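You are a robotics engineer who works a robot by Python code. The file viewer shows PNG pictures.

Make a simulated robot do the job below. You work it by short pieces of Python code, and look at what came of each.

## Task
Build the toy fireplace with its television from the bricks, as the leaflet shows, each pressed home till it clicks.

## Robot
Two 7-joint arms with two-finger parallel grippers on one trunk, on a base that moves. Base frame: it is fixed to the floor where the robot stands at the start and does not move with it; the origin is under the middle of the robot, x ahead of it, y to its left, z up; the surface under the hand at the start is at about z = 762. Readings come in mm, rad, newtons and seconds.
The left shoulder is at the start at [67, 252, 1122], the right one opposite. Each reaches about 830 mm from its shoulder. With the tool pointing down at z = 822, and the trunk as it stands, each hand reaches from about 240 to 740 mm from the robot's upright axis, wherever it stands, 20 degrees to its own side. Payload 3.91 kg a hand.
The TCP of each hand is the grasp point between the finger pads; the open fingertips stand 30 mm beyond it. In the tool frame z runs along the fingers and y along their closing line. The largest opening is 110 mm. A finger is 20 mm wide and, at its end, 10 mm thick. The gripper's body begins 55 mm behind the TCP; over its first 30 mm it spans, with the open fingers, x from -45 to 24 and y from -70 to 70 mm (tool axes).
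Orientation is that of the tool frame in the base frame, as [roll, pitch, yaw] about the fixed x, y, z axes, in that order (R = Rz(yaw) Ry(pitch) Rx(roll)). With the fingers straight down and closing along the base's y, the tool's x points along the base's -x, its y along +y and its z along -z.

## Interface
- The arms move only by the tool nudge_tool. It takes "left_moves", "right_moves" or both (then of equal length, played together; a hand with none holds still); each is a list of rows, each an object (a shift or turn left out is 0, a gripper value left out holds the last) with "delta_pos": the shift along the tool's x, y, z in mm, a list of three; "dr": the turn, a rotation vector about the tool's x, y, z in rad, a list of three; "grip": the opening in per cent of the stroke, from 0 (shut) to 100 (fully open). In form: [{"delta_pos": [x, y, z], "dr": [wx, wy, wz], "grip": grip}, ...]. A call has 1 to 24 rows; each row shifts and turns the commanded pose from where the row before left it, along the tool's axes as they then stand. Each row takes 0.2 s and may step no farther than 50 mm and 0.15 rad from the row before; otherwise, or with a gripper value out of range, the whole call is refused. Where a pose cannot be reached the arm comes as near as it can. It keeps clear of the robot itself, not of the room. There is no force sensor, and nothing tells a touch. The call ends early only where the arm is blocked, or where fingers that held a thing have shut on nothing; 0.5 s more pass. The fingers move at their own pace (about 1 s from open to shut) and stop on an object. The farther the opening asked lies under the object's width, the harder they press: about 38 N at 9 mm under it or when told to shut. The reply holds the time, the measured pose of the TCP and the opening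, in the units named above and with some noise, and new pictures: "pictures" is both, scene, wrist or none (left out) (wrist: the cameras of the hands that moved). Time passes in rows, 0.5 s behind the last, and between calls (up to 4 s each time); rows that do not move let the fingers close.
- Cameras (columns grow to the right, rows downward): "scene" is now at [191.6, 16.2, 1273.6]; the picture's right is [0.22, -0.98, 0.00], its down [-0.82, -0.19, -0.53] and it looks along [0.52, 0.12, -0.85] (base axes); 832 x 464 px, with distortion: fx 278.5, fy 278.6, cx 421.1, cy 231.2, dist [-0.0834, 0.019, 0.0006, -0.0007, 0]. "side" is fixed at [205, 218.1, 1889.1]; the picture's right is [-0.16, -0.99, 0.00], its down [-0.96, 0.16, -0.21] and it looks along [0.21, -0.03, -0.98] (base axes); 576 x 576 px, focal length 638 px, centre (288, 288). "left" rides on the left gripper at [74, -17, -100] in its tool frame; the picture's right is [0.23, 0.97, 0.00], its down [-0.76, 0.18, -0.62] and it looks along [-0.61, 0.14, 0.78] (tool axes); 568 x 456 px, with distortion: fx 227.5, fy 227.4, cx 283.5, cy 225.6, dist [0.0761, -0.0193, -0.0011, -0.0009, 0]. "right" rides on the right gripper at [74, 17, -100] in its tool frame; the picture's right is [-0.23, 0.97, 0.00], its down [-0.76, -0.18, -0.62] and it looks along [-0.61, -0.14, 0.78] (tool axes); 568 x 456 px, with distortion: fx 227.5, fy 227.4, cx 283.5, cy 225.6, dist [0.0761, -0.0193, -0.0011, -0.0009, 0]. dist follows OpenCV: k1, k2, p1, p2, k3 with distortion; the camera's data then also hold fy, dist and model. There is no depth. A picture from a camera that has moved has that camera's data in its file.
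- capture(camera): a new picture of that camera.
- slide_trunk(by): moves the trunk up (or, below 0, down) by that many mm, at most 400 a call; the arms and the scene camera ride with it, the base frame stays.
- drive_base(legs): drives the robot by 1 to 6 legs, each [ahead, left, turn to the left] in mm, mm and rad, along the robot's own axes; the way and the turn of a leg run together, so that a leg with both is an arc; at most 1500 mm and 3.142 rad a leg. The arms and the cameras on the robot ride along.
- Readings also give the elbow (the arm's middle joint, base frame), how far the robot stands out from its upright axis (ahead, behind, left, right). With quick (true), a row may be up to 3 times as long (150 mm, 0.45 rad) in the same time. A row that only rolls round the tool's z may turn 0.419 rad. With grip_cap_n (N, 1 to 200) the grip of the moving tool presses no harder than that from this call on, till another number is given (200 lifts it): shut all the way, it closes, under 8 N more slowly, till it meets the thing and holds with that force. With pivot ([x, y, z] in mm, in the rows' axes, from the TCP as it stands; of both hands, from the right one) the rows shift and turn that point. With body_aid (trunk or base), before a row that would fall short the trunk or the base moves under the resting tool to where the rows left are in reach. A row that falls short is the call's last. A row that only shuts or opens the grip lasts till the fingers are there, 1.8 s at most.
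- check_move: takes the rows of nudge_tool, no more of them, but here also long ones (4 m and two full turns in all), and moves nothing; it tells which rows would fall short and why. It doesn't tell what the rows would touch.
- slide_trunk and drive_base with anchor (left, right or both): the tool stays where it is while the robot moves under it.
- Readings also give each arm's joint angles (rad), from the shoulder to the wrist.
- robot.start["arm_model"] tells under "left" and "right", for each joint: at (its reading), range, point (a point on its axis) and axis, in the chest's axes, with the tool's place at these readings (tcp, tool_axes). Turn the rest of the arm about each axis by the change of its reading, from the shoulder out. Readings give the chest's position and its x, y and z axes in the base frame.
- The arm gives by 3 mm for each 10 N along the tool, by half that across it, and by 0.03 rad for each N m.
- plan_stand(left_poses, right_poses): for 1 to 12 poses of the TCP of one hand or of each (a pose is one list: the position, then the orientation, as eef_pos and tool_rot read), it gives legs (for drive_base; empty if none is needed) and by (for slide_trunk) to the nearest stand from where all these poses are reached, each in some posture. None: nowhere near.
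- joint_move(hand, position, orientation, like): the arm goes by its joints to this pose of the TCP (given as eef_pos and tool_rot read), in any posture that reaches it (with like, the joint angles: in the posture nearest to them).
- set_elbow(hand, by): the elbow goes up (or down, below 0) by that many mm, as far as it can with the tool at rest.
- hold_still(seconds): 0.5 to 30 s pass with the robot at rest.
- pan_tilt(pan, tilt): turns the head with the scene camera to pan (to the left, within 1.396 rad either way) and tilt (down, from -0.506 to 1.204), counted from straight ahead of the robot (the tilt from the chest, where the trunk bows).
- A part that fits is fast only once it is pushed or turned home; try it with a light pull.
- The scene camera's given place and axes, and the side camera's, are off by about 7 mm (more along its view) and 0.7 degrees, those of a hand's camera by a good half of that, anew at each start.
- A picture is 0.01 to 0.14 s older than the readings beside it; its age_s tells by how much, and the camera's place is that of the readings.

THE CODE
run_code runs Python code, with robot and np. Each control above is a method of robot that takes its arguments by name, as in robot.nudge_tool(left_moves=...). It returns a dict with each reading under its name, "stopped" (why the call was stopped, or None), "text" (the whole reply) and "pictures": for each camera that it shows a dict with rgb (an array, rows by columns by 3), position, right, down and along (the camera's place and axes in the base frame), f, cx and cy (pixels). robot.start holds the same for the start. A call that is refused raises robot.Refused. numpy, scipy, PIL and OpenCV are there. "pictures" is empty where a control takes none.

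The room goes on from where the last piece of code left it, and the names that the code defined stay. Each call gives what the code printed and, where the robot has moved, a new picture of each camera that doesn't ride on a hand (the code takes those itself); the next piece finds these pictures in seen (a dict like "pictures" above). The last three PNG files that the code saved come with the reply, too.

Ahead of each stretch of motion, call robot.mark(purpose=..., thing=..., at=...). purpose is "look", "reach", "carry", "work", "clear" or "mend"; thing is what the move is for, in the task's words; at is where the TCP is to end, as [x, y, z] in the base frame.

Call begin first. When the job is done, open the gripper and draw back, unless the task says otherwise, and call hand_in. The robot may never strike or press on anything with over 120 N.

Request:
begin()

```text
The code runs in /workdir/runs/start0.
time_s: 0.0
left_eef_pos: [404.1, 230.6, 1032.9]
left_tool_rot: [3.141, 0.0, -3.139]
left_gripper_width: 110.2
left_joint angles: [1.843, 0.859, -0.969, 2.168, 1.703, -2.011, 1.297]
left_elbow: [301.8, 487.9, 1088.1]
right_eef_pos: [354.3, -89.6, 1113.7]
right_tool_rot: [3.141, 0.0, -3.141]
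right_gripper_width: 109.9
right_joint angles: [2.145, 0.419, -1.045, 2.079, -1.204, 2.011, -1.379]
right_elbow: [377.0, -364.3, 1165.0]
trunk travel left (down, up): [-386.0, 128.0]
robot x, y, heading: [-3.9, -2.6, -0.0]
stands out: [451.0, 296.0, 563.0, 436.0]
chest position: [49.4, 0.3, 1131.6]
chest axes: [[0.8827, 0.0, -0.47], [0.0, 1.0, 0.0], [0.47, 0.0, 0.8827]]
head pan, tilt: [0.222, 1.007]
at 0 s; pictures: scene, side
```

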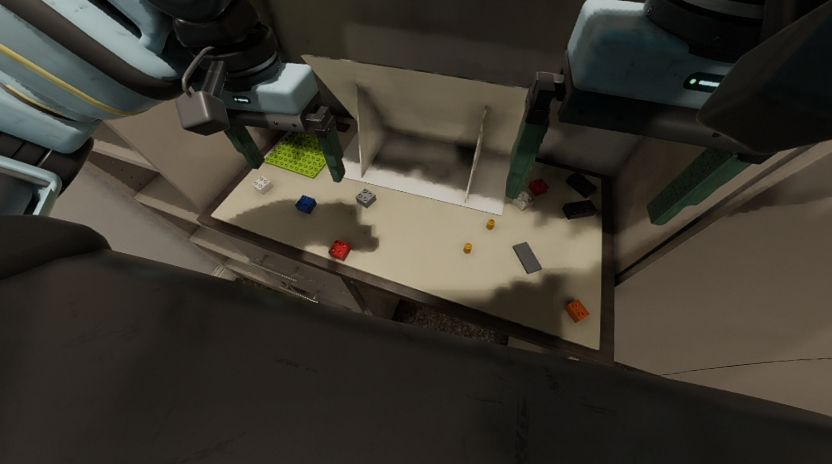

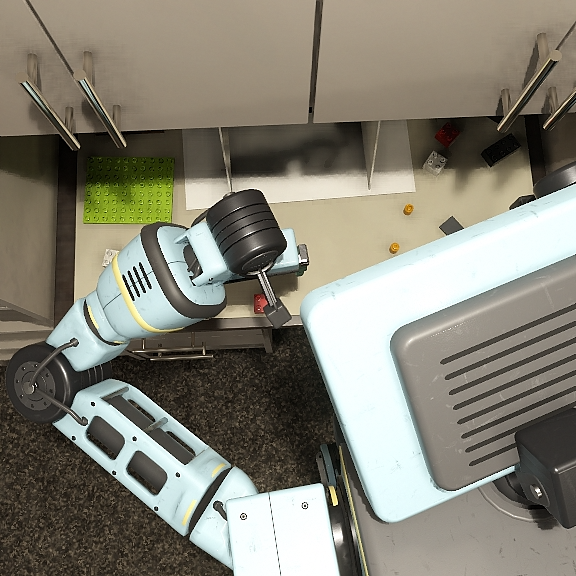

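```python
from PIL import Image
import cv2, json
print({k:(v if k not in('pictures','text') else None) for k,v in robot.start.items()})
P={}
for c in ['scene','side','left','right']:
    r=robot.capture(camera=c)
    P[c]=r['pictures'][c]
    print(c,{k:v for k,v in P[c].items() if k!='rgb'})
def save(p,name,s=2,box=None):
    im=Image.fromarray(np.asarray(p['rgb'] if isinstance(p,dict) else p).astype(np.uint8))
    if box: im=im.crop(box)
    im=im.resize((int(im.width*s),int(im.height*s)),Image.BICUBIC); im.save(name)
save(P['scene'],'scene.png',2);save(P['left'],'left.png',2);save(P['right'],'right.png',2)
```

```text
{'stopped': None, 'text': None, 'time_s': 0.0, 'left_eef_pos': [404.1, 230.6, 1032.9], 'left_tool_rot': [3.141, 0.0, -3.139], 'left_gripper_width': 110.2, 'left_joint angles': [1.843, 0.859, -0.969, 2.168, 1.703, -2.011, 1.297], 'left_elbow': [301.8, 487.9, 1088.1], 'right_eef_pos': [354.3, -89.6, 1113.7], 'right_tool_rot': [3.141, 0.0, -3.141], 'right_gripper_width': 109.9, 'right_joint angles': [2.145, 0.419, -1.045, 2.079, -1.204, 2.011, -1.379], 'right_elbow': [377.0, -364.3, 1165.0], 'trunk travel left (down, up)': [-386.0, 128.0], 'robot x, y, heading': [-3.9, -2.6, -0.0], 'stands out': [451.0, 296.0, 563.0, 436.0], 'chest position': [49.4, 0.3, 1131.6], 'chest axes': [[0.8827, 0.0, -0.47], [0.0, 1.0, 0.0], [0.47, 0.0, 0.8827]], 'head pan, tilt': [0.222, 1.007], 'pictures': None, 'arm_model': {'left': {'at': [1.84289, 0.85853, -0.96901, 2.16718, 1.70257, -2.0101, 1.29608], 'range': [[-1.15192, 2.96706], [-0.40143, 2.56563], [-2.56563, 2.56563], [0.03491, 2.51327], [-2.86234, 2.86234], [-2.00713, 2.00713], [-3.00197, 3.00197]], 'point': [[20.0, 182.0, 0.0], [20.0, 252.0, 0.0], [82.8, 327.6, 17.5], [242.9, 487.7, 79.9], [267.9, 411.9, 144.5], [271.6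, 229.9, 247.1], [297.4, 229.9, 198.6]], 'axis': [[0.0, -1.0, 0.0], [-0.2688, 0.0, 0.9632], [-0.6294, -0.7569, -0.1757], [0.6343, -0.37, -0.6788], [-0.0178, 0.8708, -0.4913], [-0.8495, -0.2723, -0.4519], [-0.4697, 0.0001, 0.8828]], 'slides': [False, False, False, False, False, False, False], 'tcp': [360.8, 229.9, 79.4], 'tool_axes': [[-0.8828, -0.0011, -0.4697], [-0.0009, 1.0, -0.0006], [0.4697, -0.0001, -0.8828]]}, 'right': {'at': [2.14431, 0.41975, -1.04598, 2.07939, -1.20445, 2.00992, -1.37811], 'range': [[-1.15192, 2.96706], [-0.40143, 2.56563], [-2.56563, 2.56563], [0.03491, 2.51327], [-2.86234, 2.86234], [-2.00713, 2.00713], [-3.00197, 3.00197]], 'point': [[20.0, -182.0, 0.0], [20.0, -252.0, 0.0], [96.6, -292.7, 49.5], [276.0, -363.9, 183.2], [261.9, -275.7, 234.0], [188.3, -90.0, 295.3], [214.2, -90.1, 246.8]], 'axis': [[0.0, -1.0, 0.0], [0.5425, 0.0, -0.84], [0.7671, -0.4075, 0.4954], [-0.641, -0.4575, 0.6163], [-0.3522, 0.8887, 0.2934], [-0.8663, -0.191, -0.4616], [0.4704, -0.0007, -0.8825]], 'slides': [False, False, False, False, False, False, False], 'tcp': [277.7, -90.1, 127.6], 'tool_axes': [[-0.8825, 0.0005, -0.4704], [0.0007, 1.0, -0.0004], [0.4704, -0.0007, -0.8825]]}}}
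scene {'position': array([ 191.6,   16.2, 1273.6]), 'right': array([ 0.2198, -0.9755,  0.    ]), 'down': array([-0.8244, -0.1857, -0.5347]), 'along': array([ 0.5216,  0.1175, -0.8451]), 'f': 278.5, 'cx': 421.1, 'cy': 231.2, 'fy': 278.6, 'dist': array([-0.0834,  0.019 ,  0.0006, -0.0007,  0.    ]), 'model': 'radial', 'age_s': 0.047}
side {'position': array([ 205. ,  218.1, 1889.1]), 'right': array([-0.1626, -0.9867,  0.    ]), 'down': array([-0.965 ,  0.159 , -0.2087]), 'along': array([ 0.206 , -0.0339, -0.978 ]), 'f': 637.5, 'cx': 288.0, 'cy': 288.0, 'age_s': 0.092}
left {'position': array([ 331.2,  211.7, 1131.2]), 'right': array([-2.268e-01,  9.739e-01, -1.000e-04]), 'down': array([0.7621, 0.1776, 0.6225]), 'along': array([ 0.6063,  0.1411, -0.7826]), 'f': 227.5, 'cx': 283.5, 'cy': 225.6, 'fy': 227.4, 'dist': array([ 0.0761, -0.0193, -0.0011, -0.0009,  0.    ]), 'model': 'radial', 'age_s': 0.029}
right {'position': array([ 281.6,  -71.7, 1215.9]), 'right': array([2.280e-01, 9.736e-01, 1.000e-04]), 'down': array([ 0.7615, -0.1782,  0.6231]), 'along': array([ 0.6068, -0.142 , -0.7821]), 'f': 227.5, 'cx': 283.5, 'cy': 225.6, 'fy': 227.4, 'dist': array([ 0.0761, -0.0193, -0.0011, -0.0009,  0.    ]), 'model': 'radial', 'age_s': 0.013}
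at 0 s; pictures: scene.png, left.png, right.png
```

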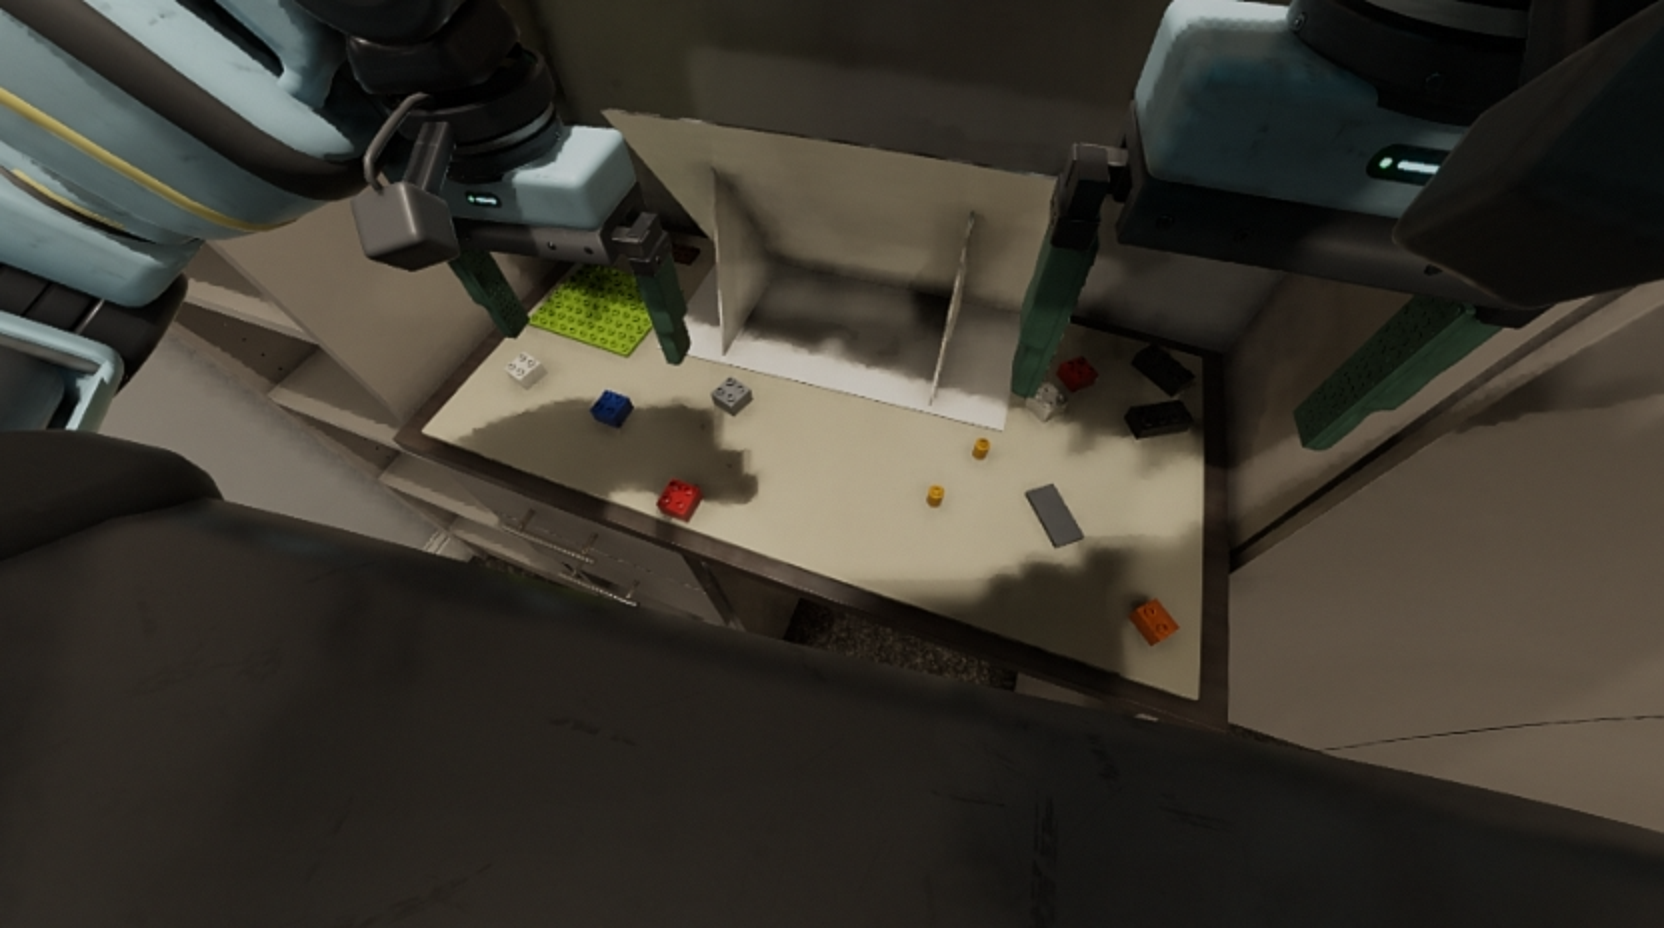

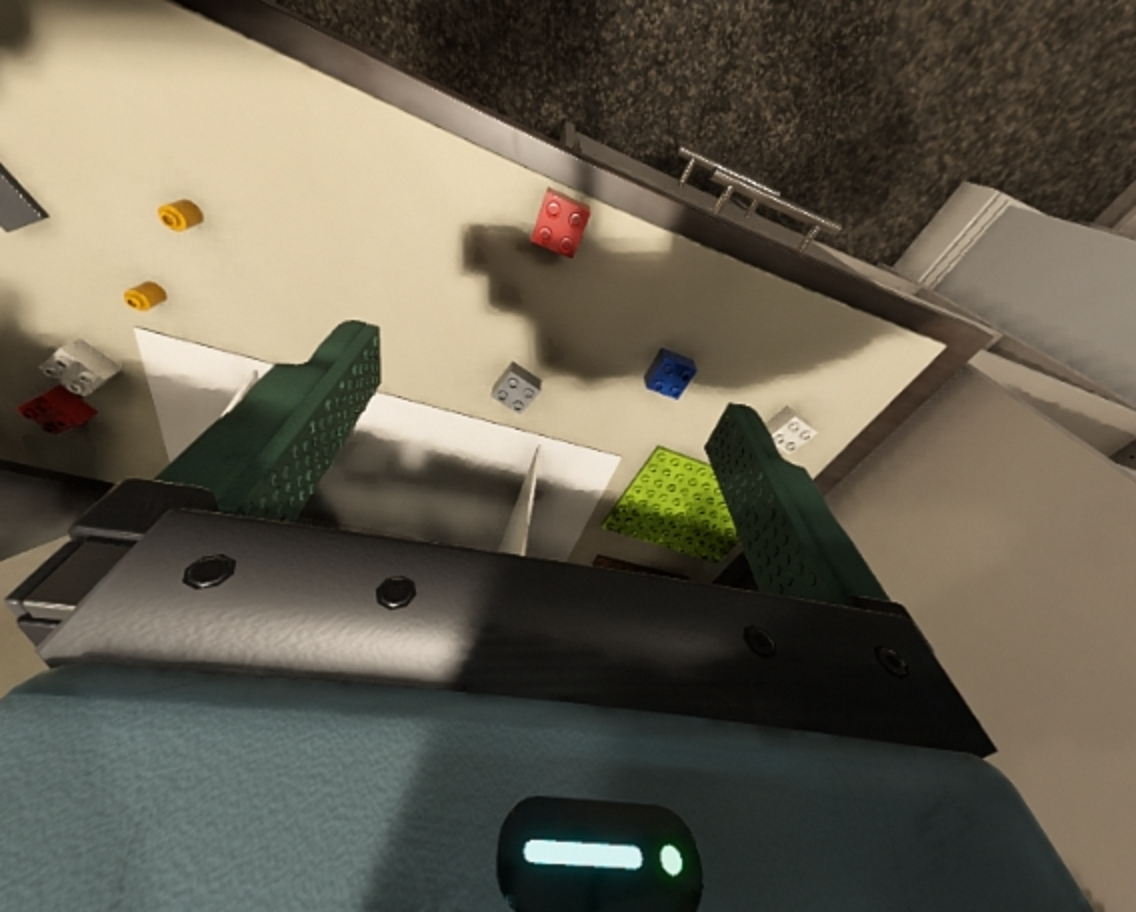

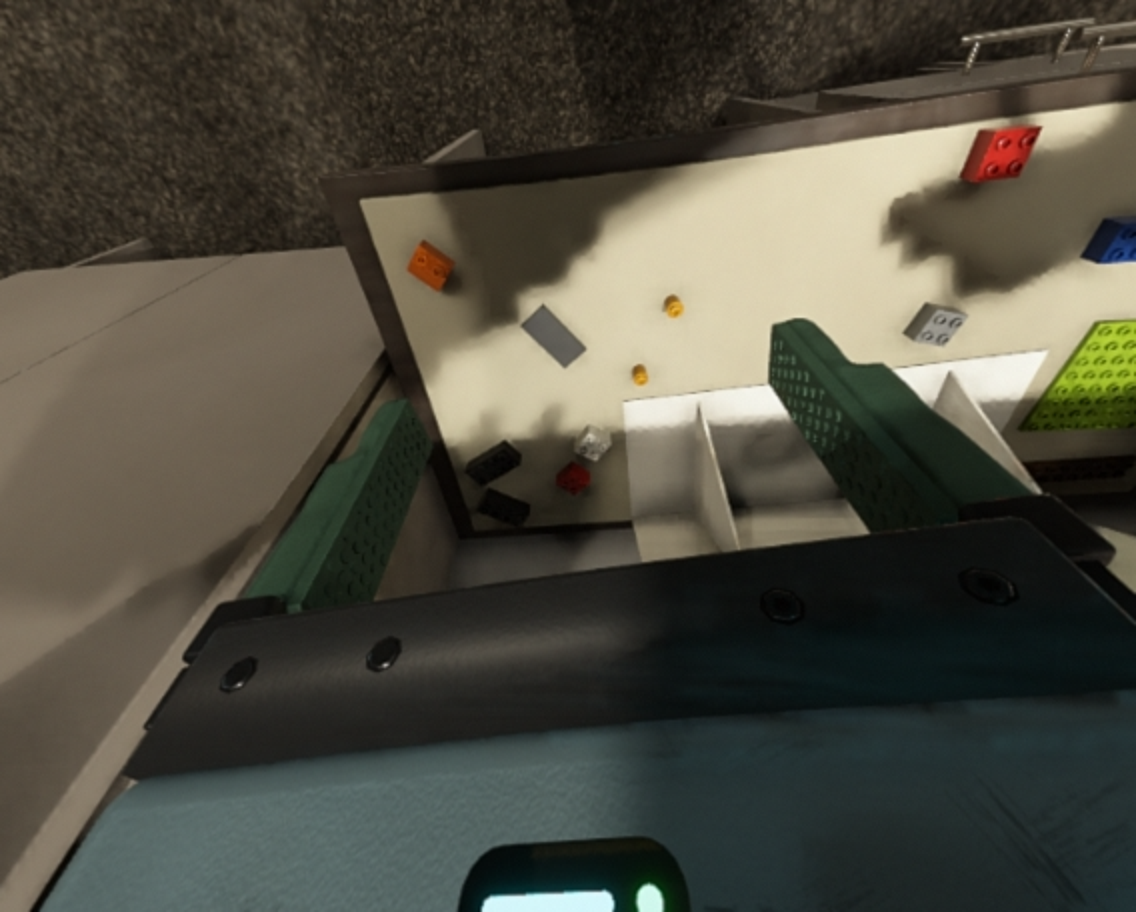

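```python
from scipy.spatial.transform import Rotation as Rot
def K(p): return np.array([[p['f'],0,p['cx']],[0,p.get('fy',p['f']),p['cy']],[0,0,1.]])
def D(p): return np.array(p.get('dist',np.zeros(5)),float)
def RC(p):
    M=np.array([p['right'],p['down'],p['along']],float).T
    U,_,Vt=np.linalg.svd(M); return U@Vt
def ray(p,uv):
    n=cv2.undistortPointsIter(np.array(uv,float).reshape(-1,1,2),K(p),D(p),None,None,(cv2.TERM_CRITERIA_COUNT|cv2.TERM_CRITERIA_EPS,50,1e-9)).reshape(-1,2)
    d=np.c_[n,np.ones(len(n))]@RC(p).T
    return d/np.linalg.norm(d,axis=1)[:,None]
def onz(p,uv,z):
    d=ray(p,uv);o=np.array(p['position'],float)
    return o+d*((z-o[2])/d[:,2])[:,None]
def proj(p,X):
    X=(np.array(X,float).reshape(-1,3)-p['position'])@RC(p)
    return cv2.projectPoints(X.reshape(-1,1,3),np.zeros(3),np.zeros(3),K(p),D(p))[0].reshape(-1,2)
def tri(obs):
    A=np.zeros((3,3));b=np.zeros(3)
    for p,uv in obs:
        d=ray(p,uv)[0];M=np.eye(3)-np.outer(d,d);A+=M;b+=M@p['position']
    X=np.linalg.solve(A,b)
    return X,[np.round(proj(p,X)[0]-uv,1) for p,uv in obs]
np.set_printoptions(precision=2,suppress=True,linewidth=160)
S=P['scene']
for n,uv in dict(tFL=(395,440),tFR=(1228,722),tBR=(1224,352),standFR=(1004,430),standFL=(690,355),plFL=(530,323),plFR=(629,355),white1=(524,370),blue=(611,408),grey=(731,395),red1=(680,498),y1=(935,496),y2=(981,448),tile=(1054,515),orange=(1154,622),black1=(1159,418),black2=(1163,368),red2=(1077,373),white2=(1047,402),brown=(686,254)).items():
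    print(n,onz(S,np.array(uv)/2,765))
def gam(p,g=0.5):
    return (255*(np.asarray(p['rgb'])/255.)**g).astype(np.uint8)
save(gam(S),'a.png',4,(240,0,640,260))
save(gam(P['side'],0.7),'b.png',3,(0,60,576,360))
```

```text
tFL [[421.36 602.76 765.  ]]
tFR [[ 318.78 -299.85  765.  ]]
tBR [[ 780.06 -359.34  765.  ]]
standFR [[588.08 -82.09 765.  ]]
standFL [[618.12 306.25 765.  ]]
plFL [[628.58 540.43 765.  ]]
plFR [[602.13 382.16 765.  ]]
white1 [[551.48 503.6  765.  ]]
blue [[519.62 367.25 765.  ]]
grey [[568.27 235.05 765.  ]]
red1 [[425.35 242.65 765.  ]]
y1 [[486.36 -16.68 765.  ]]
y2 [[557.62 -58.56 765.  ]]
tile [[ 490.99 -140.57  765.  ]]
orange [[ 396.93 -238.32  765.  ]]
black1 [[ 647.41 -261.96  765.  ]]
black2 [[ 730.57 -274.57  765.  ]]
red2 [[ 695.5  -165.62  765.  ]]
white2 [[ 640.55 -129.68  765.  ]]
brown [[804.58 386.3  765.  ]]
at 0 s; pictures: a.png, b.png
```

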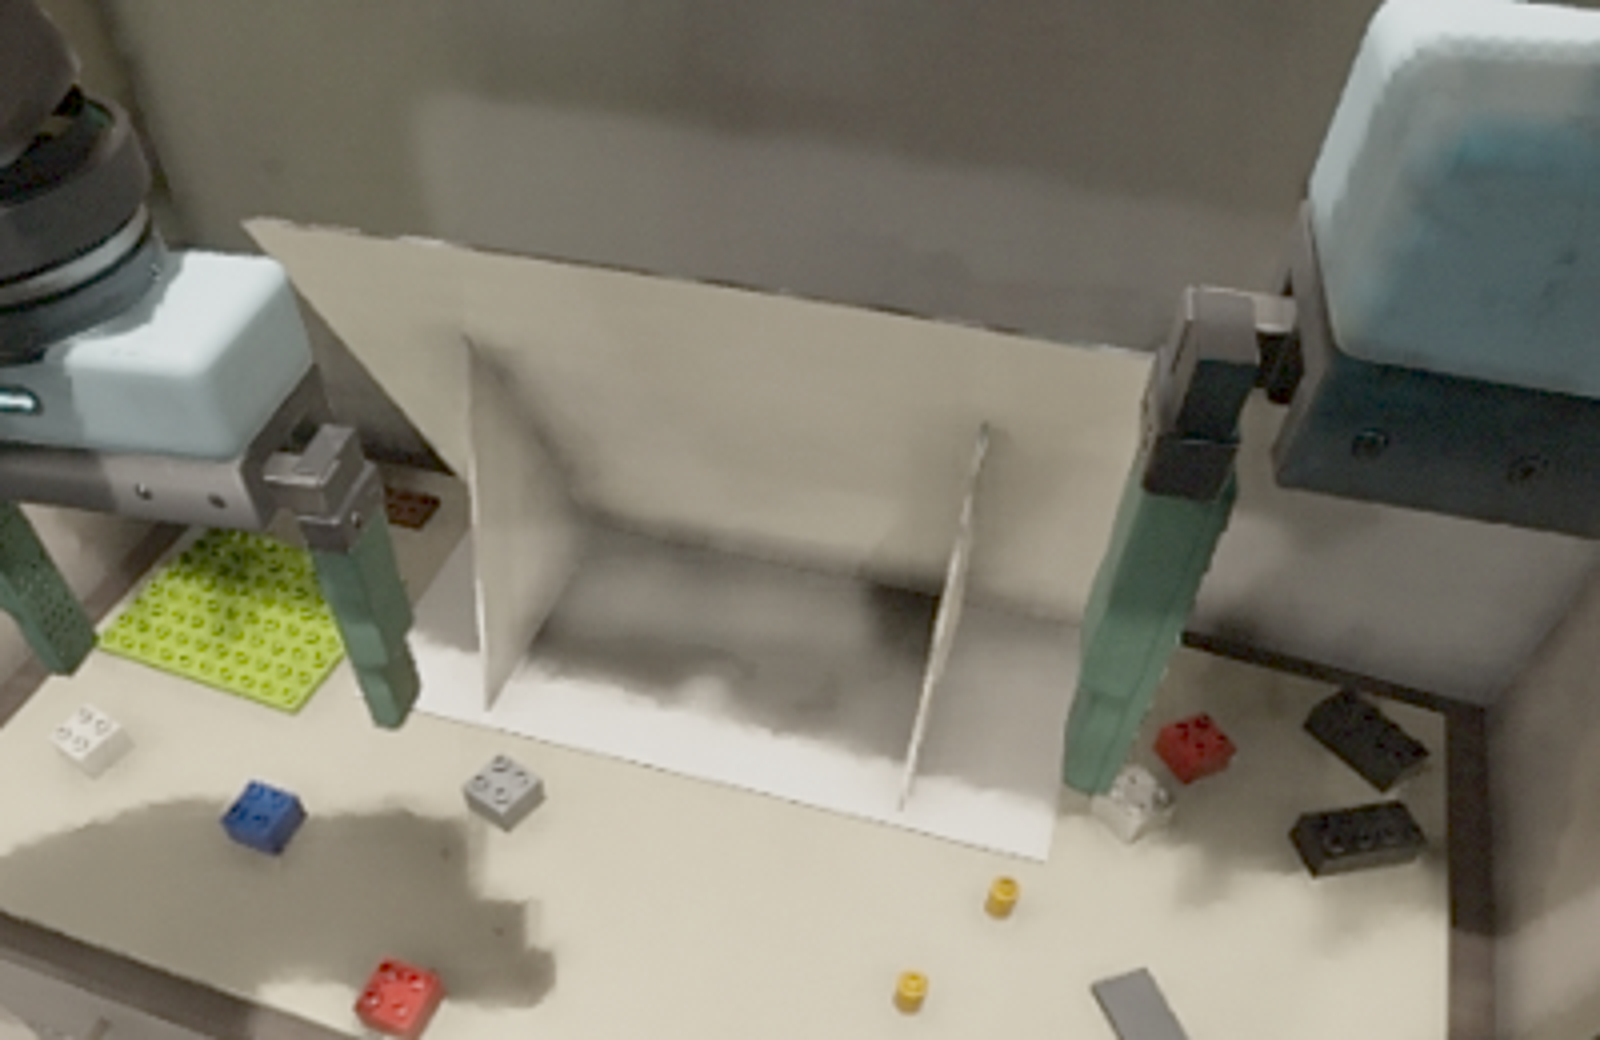

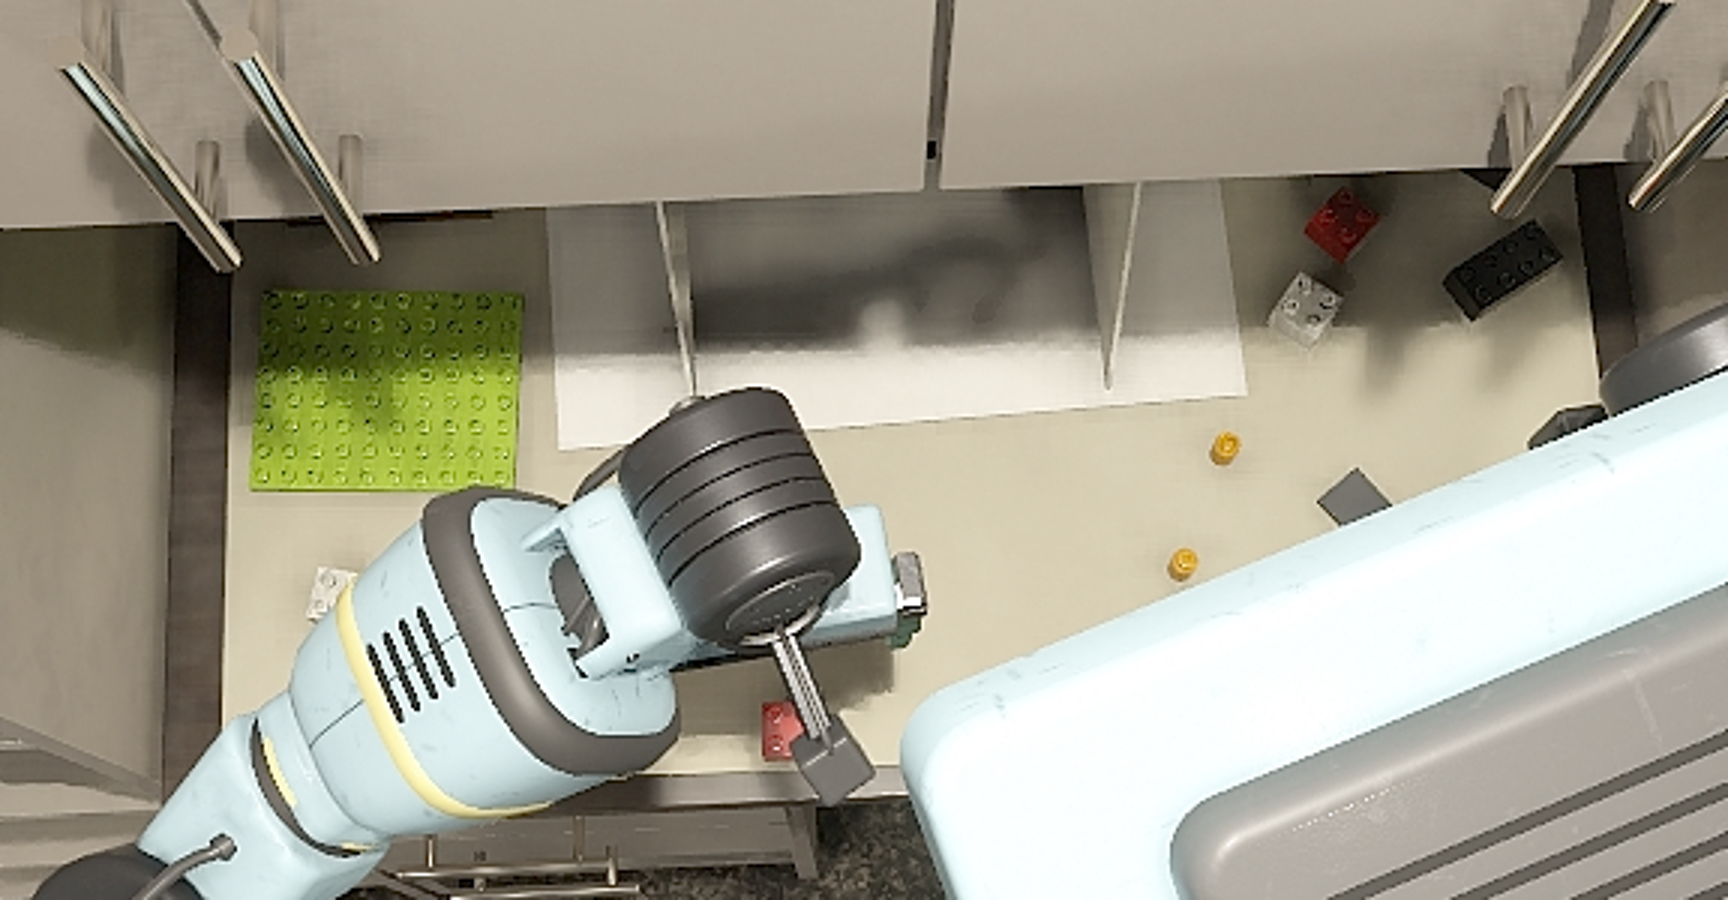

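```python
def A4(u,v): return np.array([240+u/4-.375,v/4-.375])
for n,uv in dict(strutLback=(585,515),strutRback=(955,595),strutLfront=(487,708),strutRfront=(902,808),baseBR=(1080,622),wallR=(1490,705),wallL=(455,475),wallR2=(1190,632)).items():
    print(n,onz(S,A4(*uv),763))
# plane of left strut, of left side
def onplane(p,uv,P0,n):
    d=ray(p,uv);o=np.array(p['position'],float);n=np.array(n,float)
    return o+d*(((np.array(P0)-o)@n)/(d@n))[:,None]
a=onz(S,A4(487,708),763)[0];b=onz(S,A4(902,808),763)[0];n=(a-b)/np.linalg.norm(a-b);print(n)
print('strut top',onplane(S,A4(467,335),a,n))
fl=onz(P['side'],np.array([558/3,60+449/3]),763)[0];fr=onz(P['side'],np.array([1247/3,60+395/3]),763)[0];print(fl,fr)
print('panel TL',onplane(S,A4(245,222),fl,n))
L=P['left'];Rr=P['right'];Sd=P['side']
print('standFR',tri([(S,np.array([1004,430])/2),(L,np.array([134,326])/2),(Rr,np.array([623,402])/2),(Sd,np.array([1247/3,60+395/3]))]))
print('standFL',tri([(L,np.array([620,456])/2),(Rr,np.array([1047,350])/2),(Sd,np.array([558/3,60+449/3]))]))
print('plFR',tri([(S,np.array([629,355])/2),(L,np.array([659,447])/2),(Rr,np.array([1096,321])/2),(Sd,np.array([516/3,60+490/3]))]))
save(gam(L,.6),'a.png',3,(0,100,568,400))
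save(gam(Rr,.6),'b.png',3,(100,100,568,400))
```

```text
strutLback [[826.2  263.03 763.  ]]
strutRback [[800.05  -5.94 763.  ]]
strutLfront [[631.26 268.04 763.  ]]
strutRfront [[609.03   4.89 763.  ]]
baseBR [[793.46 -90.79 763.  ]]
wallR [[ 782.93 -361.23  763.  ]]
wallL [[851.89 372.5  763.  ]]
wallR2 [[ 801.93 -164.23  763.  ]]
[0.08 1.   0.  ]
strut top [[693.29 262.8  971.64]]
[619.5  341.57 763.  ] [584.81 -85.95 763.  ]
panel TL [[ 650.33  338.97 1041.26]]
standFR (array([567.78, -77.58, 783.82]), [array([-0.6,  2. ]), array([1.8, 6.6]), array([-1.5,  2.2]), array([-0.4,  5.3])])
standFL (array([606.29, 337.25, 778.27]), [array([3.1, 3.7]), array([-4.6,  1.3]), array([2. , 3.7])])
plFR (array([582.95, 366.62, 783.67]), [array([0.1, 1.4]), array([1.9, 3.6]), array([-3.5,  2.6]), array([1.1, 3.7])])
at 0 s; pictures: a.png, b.png
```

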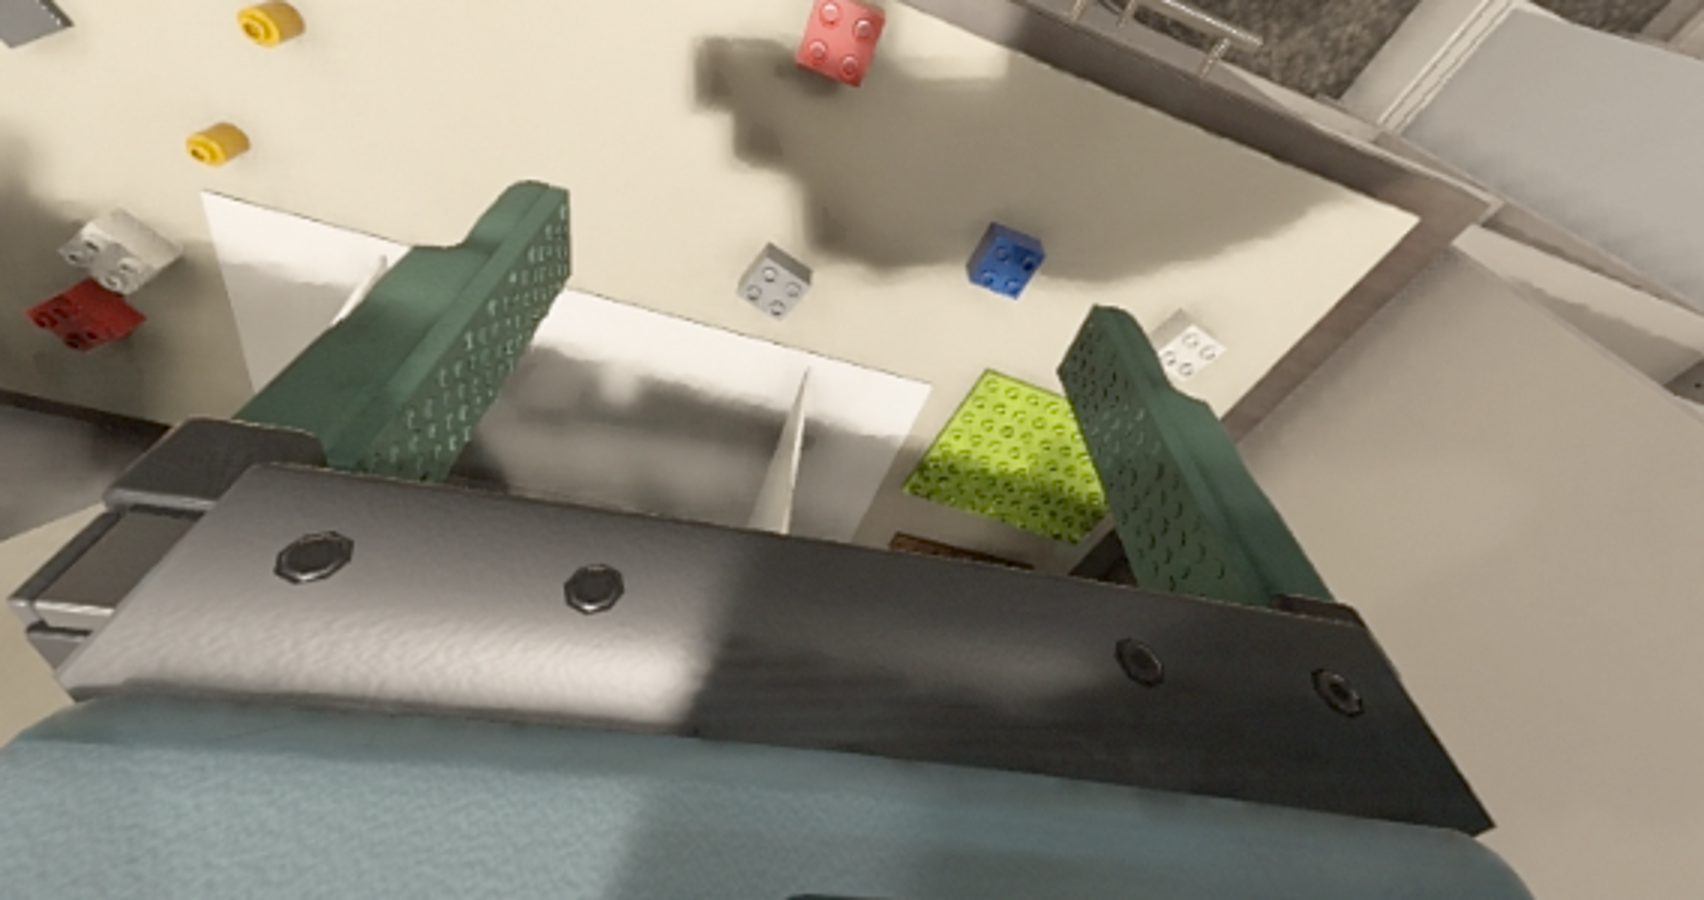

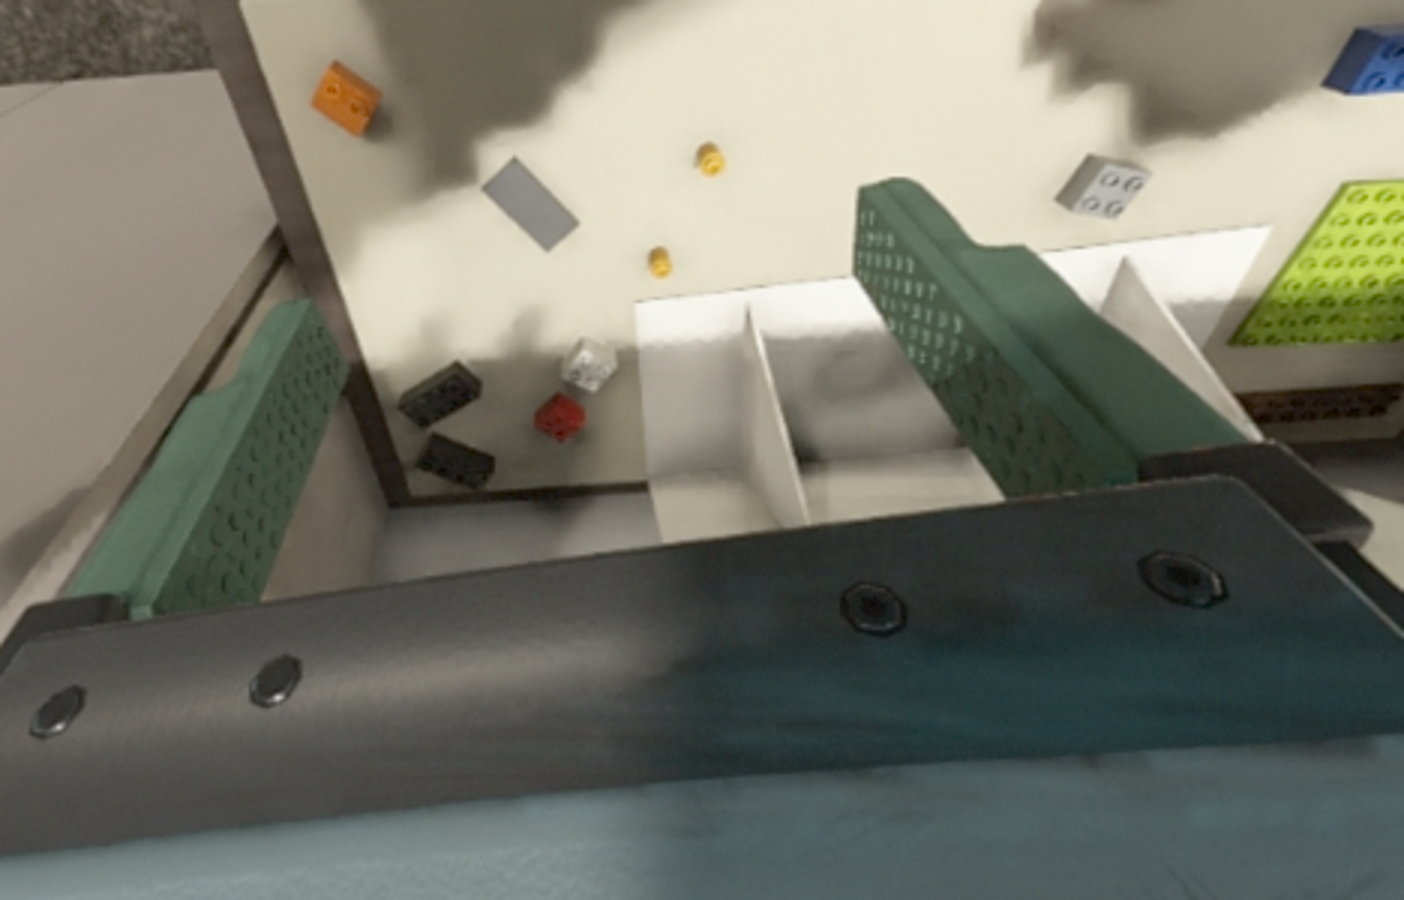

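```python
robot.mark(purpose="look",thing="leaflet and the cabinet above it",at=[404,231,1033])
r=robot.pan_tilt(pan=0.222,tilt=0.55)
print(r['text'])
S2=r['pictures']['scene'];print({k:v for k,v in S2.items() if k!='rgb'})
save(gam(S2,.6),'a.png',2)
```

```text
time_s: 1.3
left_eef_pos: [404.1, 230.6, 1032.9]
left_tool_rot: [3.141, 0.0, -3.139]
left_gripper_width: 110.2
left_joint angles: [1.843, 0.859, -0.969, 2.168, 1.702, -2.011, 1.297]
left_elbow: [301.8, 487.9, 1088.1]
right_eef_pos: [354.3, -89.6, 1113.7]
right_tool_rot: [3.141, 0.0, -3.141]
right_gripper_width: 109.9
right_joint angles: [2.145, 0.419, -1.045, 2.079, -1.204, 2.011, -1.379]
right_elbow: [377.0, -364.3, 1165.0]
trunk travel left (down, up): [-386.0, 128.0]
robot x, y, heading: [-3.9, -2.6, -0.0]
stands out: [451.0, 296.0, 563.0, 436.0]
chest position: [49.4, 0.3, 1131.6]
chest axes: [[0.8827, 0.0, -0.47], [0.0, 1.0, 0.0], [0.47, 0.0, 0.8827]]
head pan, tilt: [0.222, 0.55]
{'position': array([ 214.2,   21.3, 1313.1]), 'right': array([ 0.22, -0.98,  0.  ]), 'down': array([-0.51, -0.11, -0.85]), 'along': array([ 0.83,  0.19, -0.52]), 'f': 278.5, 'cx': 421.1, 'cy': 231.2, 'fy': 278.6, 'dist': array([-0.08,  0.02,  0.  , -0.  ,  0.  ]), 'model': 'radial', 'age_s': 0.042}
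at 1 s; pictures: scene, side, a.png
```

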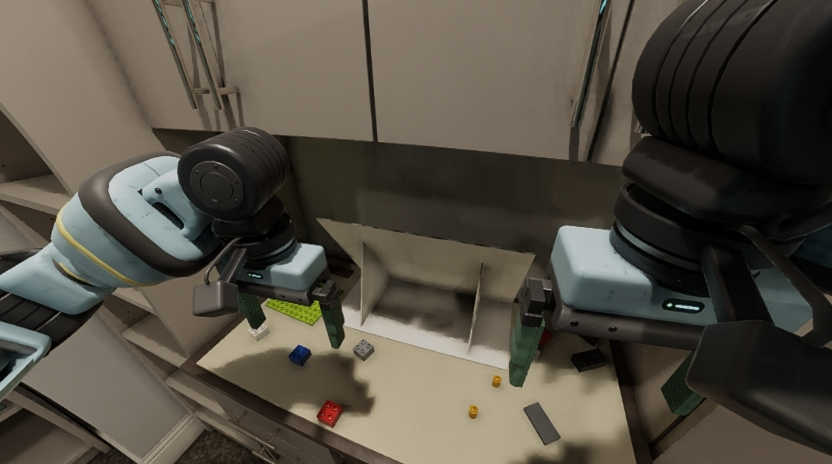

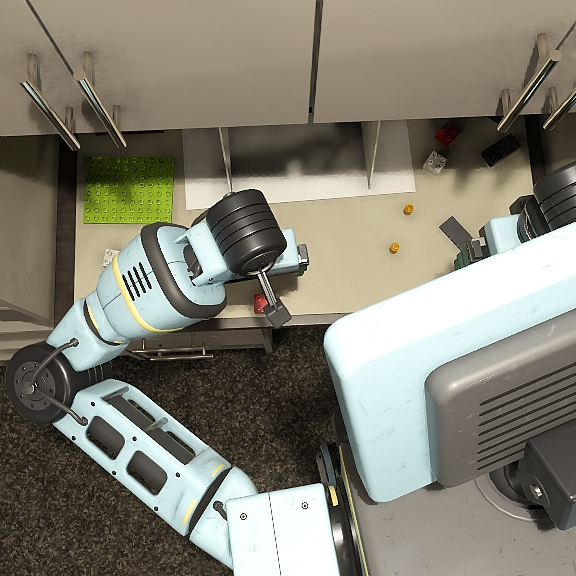

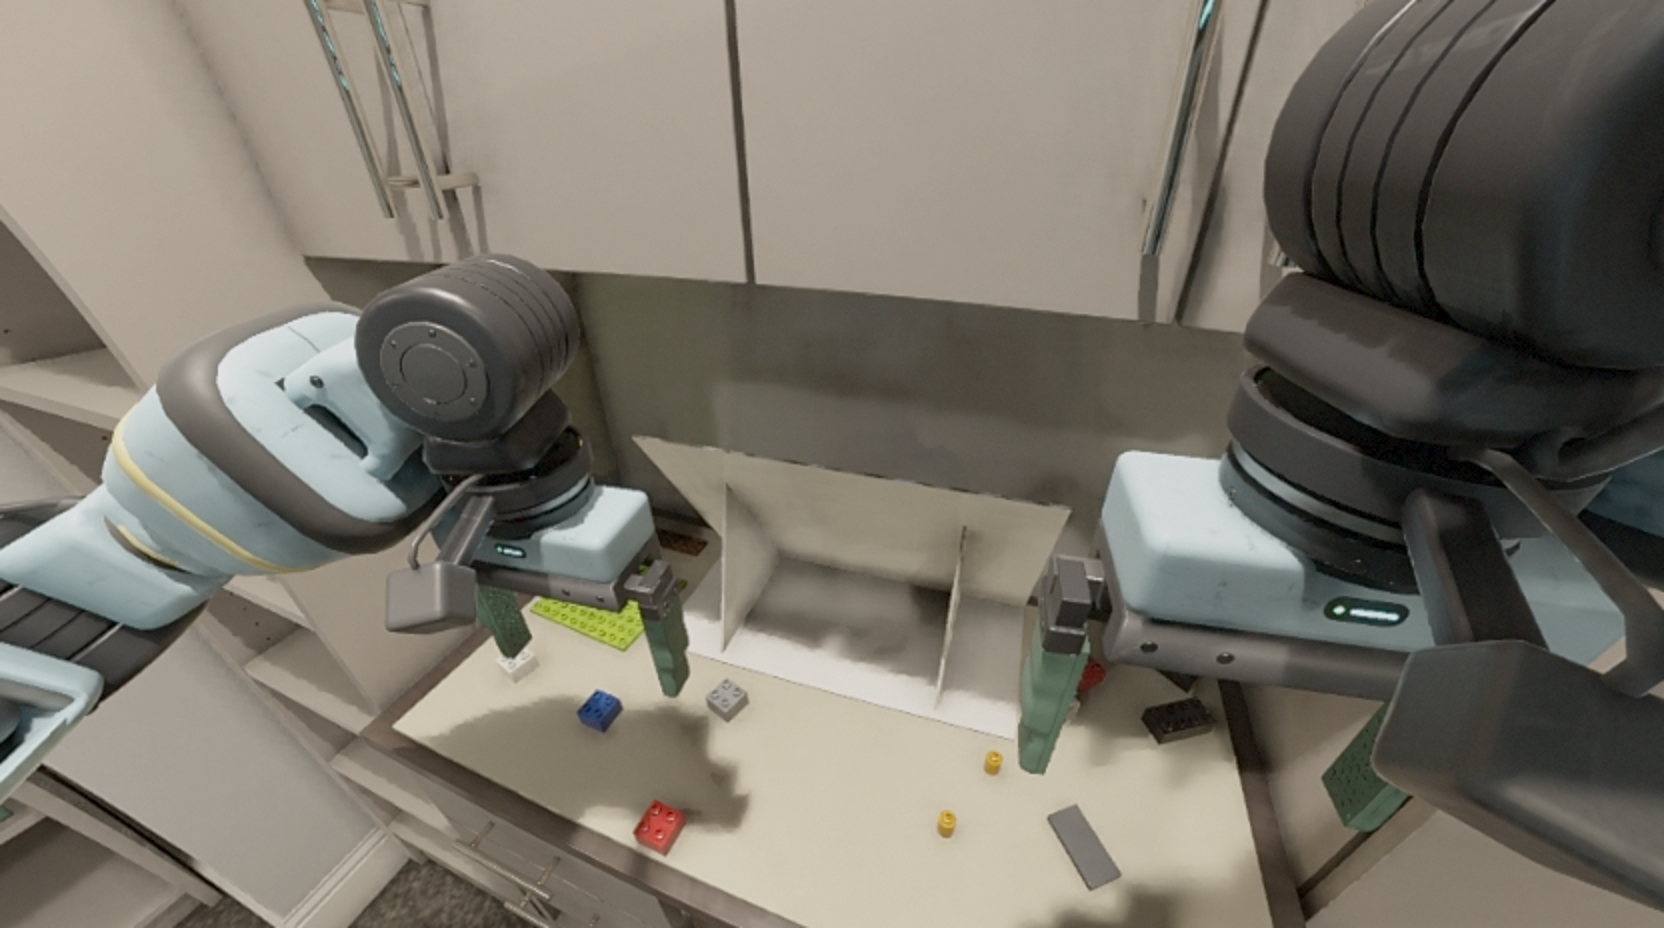

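```python
from scipy.optimize import least_squares
Sd2=seen['side']
h=lambda u,v:np.array([u/2-.25,v/2-.25])
sd=lambda u,v:np.array([u/3-.33,60+v/3-.33])
l3=lambda u,v:np.array([u/3-.33,100+v/3-.33])
r3=lambda u,v:np.array([100+u/3-.33,100+v/3-.33])
views={'S':(S,'scene'),'S2':(S2,'scene'),'D':(Sd,'side'),'L':(L,'left'),'R':(Rr,'right')}
pts={
'standFR':({'S':A4(1046,860),'S2':h(1014,739),'L':l3(201,190),'R':r3(635,302),'D':sd(1247,395)},764),
'standFL':({'L':l3(932,384),'R':r3(1271,225),'D':sd(558,449)},764),
'plFR':({'S':A4(297,709),'S2':h(626,647),'L':l3(988,371),'R':r3(1345,183),'D':sd(516,489)},None),
'plFL':({'S':A4(102,640),'S2':h(529,608),'D':sd(250,489)},None),
'plBR':({'L':l3(903,490),'R':r3(1229,346),'D':sd(524,294)},None),
'matFL':({'S':h(422,431),'S2':h(393,726),'L':l3(1420,217)},762.5),
'matFR':({'S':h(1198,699),'R':h(360,200)},762.5),
'y1':({'S':A4(911,978),'S2':h(947,816),'L':l3(251,28),'R':r3(713,163),'D':sd(1185,560)},None),
'y2':({'S':A4(1005,884),'S2':h(994,756),'L':l3(198,149),'R':r3(660,268),'D':sd(1229,443)},None),
'tileA':({'S':A4(1144,969),'S2':h(1075,805),'R':r3(548,251),'D':sd(1357,467)},None),
'tileB':({'S':A4(1092,985),'S2':h(1048,814),'R':r3(579,223),'D':sd(1318,501)},None),
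'strutRf':({'S':A4(902,808),'S2':h(937,708),'R':r3(749,305),'D':sd(1108,388)},764),
'strutLf':({'S':A4(487,708),'S2':h(724,651),'L':l3(808,368),'R':r3(1126,257)},764),
'gap':({'S2':h(751,283),'D':sd(931,189)},None),
'hdlL1':({'S2':h(389,217),'D':sd(232,268)},None),
'hdlL2':({'S2':h(437,218),'D':sd(371,261)},None),
'hdlR1':({'S2':h(1152,253),'D':sd(1502,213)},None),
'panTL':({'S':A4(245,222),'S2':h(633,438)},None),
}
def adj(p,x):
    q=dict(p);R0=RC(p);R1=R0@Rot.from_rotvec(x[3:]).as_matrix()
    q['position']=np.array(p['position'])+R0@x[:3];q['right'],q['down'],q['along']=R1.T;return q
cams=['scene','side','left','right']
names=list(pts)
X0=np.array([tri([(views[v][0],uv) for v,uv in pts[n][0].items()])[0] for n in names])
def res(x):
    c={n:x[6*i:6*i+6] for i,n in enumerate(cams)};X=x[24:].reshape(-1,3);out=[]
    V={k:adj(p,c[n]) for k,(p,n) in views.items()}
    for n,Xi in zip(names,X):
        for v,uv in pts[n][0].items(): out+=list((proj(V[v],Xi)[0]-uv)/0.5)
        if pts[n][1]: out.append((Xi[2]-pts[n][1])/1.0)
    for n in cams:
        s=1 if n in('scene','side') else .55
        out+=list(c[n]/(s*np.array([5,5,8,.009,.009,.009])))
    return np.array(out)
sol=least_squares(res,np.r_[np.zeros(24),X0.ravel()],x_scale='jac')
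CAL={n:sol.x[6*i:6*i+6] for i,n in enumerate(cams)}
for n in cams: print(n,CAL[n][:3],np.degrees(CAL[n][3:]))
for n,X in zip(names,sol.x[24:].reshape(-1,3)):print(n,X)
print(np.sqrt(np.mean(sol.fun**2)))
PT=dict(zip(names,sol.x[24:].reshape(-1,3)))
Sa,S2a,Da,La,Ra=[adj(p,CAL[n]) for p,n in views.values()]
n=PT['standFL']-PT['standFR'];print(np.linalg.norm(n));n/=np.linalg.norm(n)
print('TL',onplane(S2a,h(633,438),PT['standFL'],n),'TR',onplane(S2a,h(1070,508),PT['standFR'],n))
for nm,uv in dict(strutLback=(585,515),strutRback=(955,595),baseBR=(1080,622),wallR=(1490,705),wallL=(455,475),wallR2=(1190,632)).items():
    print(nm,onz(Sa,A4(*uv),763))
print('FL',onz(Sa,h(395,440),762),'FR',onz(Sa,h(1228,722),762), 'left back',onz(Da,sd(178,225),762),onz(Da,sd(163,800),762))
```

```text
scene [ 3.64 11.45  5.72] [-0.1  -0.19  0.14]
side [-0.27  5.31  1.64] [-0.27 -0.09  0.55]
left [4.56 0.15 4.81] [-0.17  0.46 -0.2 ]
right [-3.57  0.69  6.36] [ 0.12 -0.33 -0.26]
standFR [571.64 -81.01 764.12]
standFL [610.39 342.72 763.28]
plFR [588.16 373.1  765.73]
plFL [617.64 533.08 764.47]
plBR [714.75 350.74 764.73]
matFL [431.15 568.73 762.28]
matFR [ 323.68 -271.38  762.61]
y1 [468.69 -17.12 786.55]
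y2 [535.54 -58.27 784.89]
tileA [ 513.48 -136.56  764.97]
tileB [ 496.3  -108.96  768.53]
strutRf [591.58   2.02 764.39]
strutLf [613.47 256.98 764.73]
gap [ 519.77  141.11 1222.3 ]
hdlL1 [ 515.58  392.21 1259.09]
hdlL2 [ 509.22  343.96 1259.3 ]
hdlR1 [ 458.11  -51.61 1259.64]
panTL [ 636.61  329.21 1034.09]
0.721207360152769
425.49453186712316
TL [[ 650.82  339.54 1025.15]] TR [[ 616.88  -84.62 1027.45]]
strutLback [[804.73 253.96 763.  ]]
strutRback [[778.08  -8.79 763.  ]]
baseBR [[771.31 -91.49 763.  ]]
wallR [[ 759.93 -354.45  763.  ]]
wallL [[830.26 361.12 763.  ]]
wallR2 [[ 779.22 -162.99  763.  ]]
FL [[412.09 593.07 762.  ]] FR [[ 309.71 -296.9   762.  ]] left back [[799.95 560.3  762.  ]] [[435.   605.52 762.  ]]
at 1 s; pictures: none, as the robot has not moved
```

```python
last=r
AM=robot.start['arm_model']
def chest(rd): return np.array(rd['chest position']),np.array(rd['chest axes']).T
def fk(hand,q,ch):
    m=AM[hand];R=np.eye(3);t=np.zeros(3);ps=[];ax=[];Rs=[]
    for i in range(7):
        p=np.array(m['point'][i]);a=np.array(m['axis'][i]);a=a/np.linalg.norm(a)
        ps.append(R@p+t);ax.append(R@a)
        th=q[i]-m['at'][i];Kx=np.array([[0,-a[2],a[1]],[a[2],0,-a[0]],[-a[1],a[0],0]])
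        Ri=np.eye(3)+np.sin(th)*Kx+(1-np.cos(th))*Kx@Kx
        t=t+R@(p-Ri@p);R=R@Ri
    c,C=ch
    tcp=R@np.array(m['tcp'])+t;T=R@np.array(m['tool_axes']).T
    return c+C@tcp,C@T,np.array(ps)@C.T+c,np.array(ax)@C.T
for hd in('left','right'):
    o=fk(hd,last[hd+'_joint angles'],chest(last));print(o[0],'\n',o[1],'\n',o[2])
print(robot.check_move(right_moves=[{'delta_pos':[-200,0,200]}]))
print(robot.check_move(left_moves=[{'delta_pos':[-250,220,230]}]))
print(robot.plan_stand(left_poses=[[650,450,800,3.1416,0,3.1416]]))
print(robot.plan_stand(right_poses=[[650,450,800,3.1416,0,3.1416]]))
print(robot.plan_stand(right_poses=[[650,450,800,3.1416,0,3.1416],[710,-270,800,3.1416,0,3.1416]]))
print([m for m in dir(robot) if not m.startswith('_')])
save(Sd2,'a.png',2.5)
```

```text
[ 405.09  230.49 1032.13] 
 [[-1. -0.  0.]
 [-0.  1.  0.]
 [-0.  0. -1.]] 
 [[  67.05  182.3  1122.2 ]
 [  67.05  252.3  1122.2 ]
 [ 130.68  327.93 1108.15]
 [ 301.26  488.11 1088.01]
 [ 353.65  412.28 1133.29]
 [ 405.05  230.24 1222.08]
 [ 405.06  230.31 1167.14]]
[ 354.42  -89.76 1114.19] 
 [[-1. -0.  0.]
 [-0.  1. -0.]
 [-0. -0. -1.]] 
 [[  67.05 -181.7  1122.2 ]
 [  67.05 -251.7  1122.2 ]
 [ 157.96 -292.33 1129.96]
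 [ 379.18 -363.38 1163.84]
 [ 390.52 -275.22 1215.4 ]
 [ 354.19  -89.62 1304.24]
 [ 354.29  -89.73 1249.26]]
{'stopped': None, 'text': 'every row is in reach', 'every row is in reach': '', 'pictures': {}}
{'stopped': None, 'text': 'every row is in reach', 'every row is in reach': '', 'pictures': {}}
{'stopped': None, 'text': 'legs: [[150.0, 0.0, 0.0]]\nby: 0.0', 'legs': [[150.0, 0.0, 0.0]], 'by': 0.0, 'pictures': {}}
{'stopped': None, 'text': 'legs: [[150.0, 525.0, 0.0]]\nby: 0.0', 'legs': [[150.0, 525.0, 0.0]], 'by': 0.0, 'pictures': {}}
{'stopped': None, 'text': 'legs: [[75.0, 75.0, 0.0], [0.0, 0.0, 1.047]]\nby: -200.0', 'legs': [[75.0, 75.0, 0.0], [0.0, 0.0, 1.047]], 'by': -200.0, 'pictures': {}}
['Refused', 'start']
at 1 s; pictures: scene, side, a.png
```

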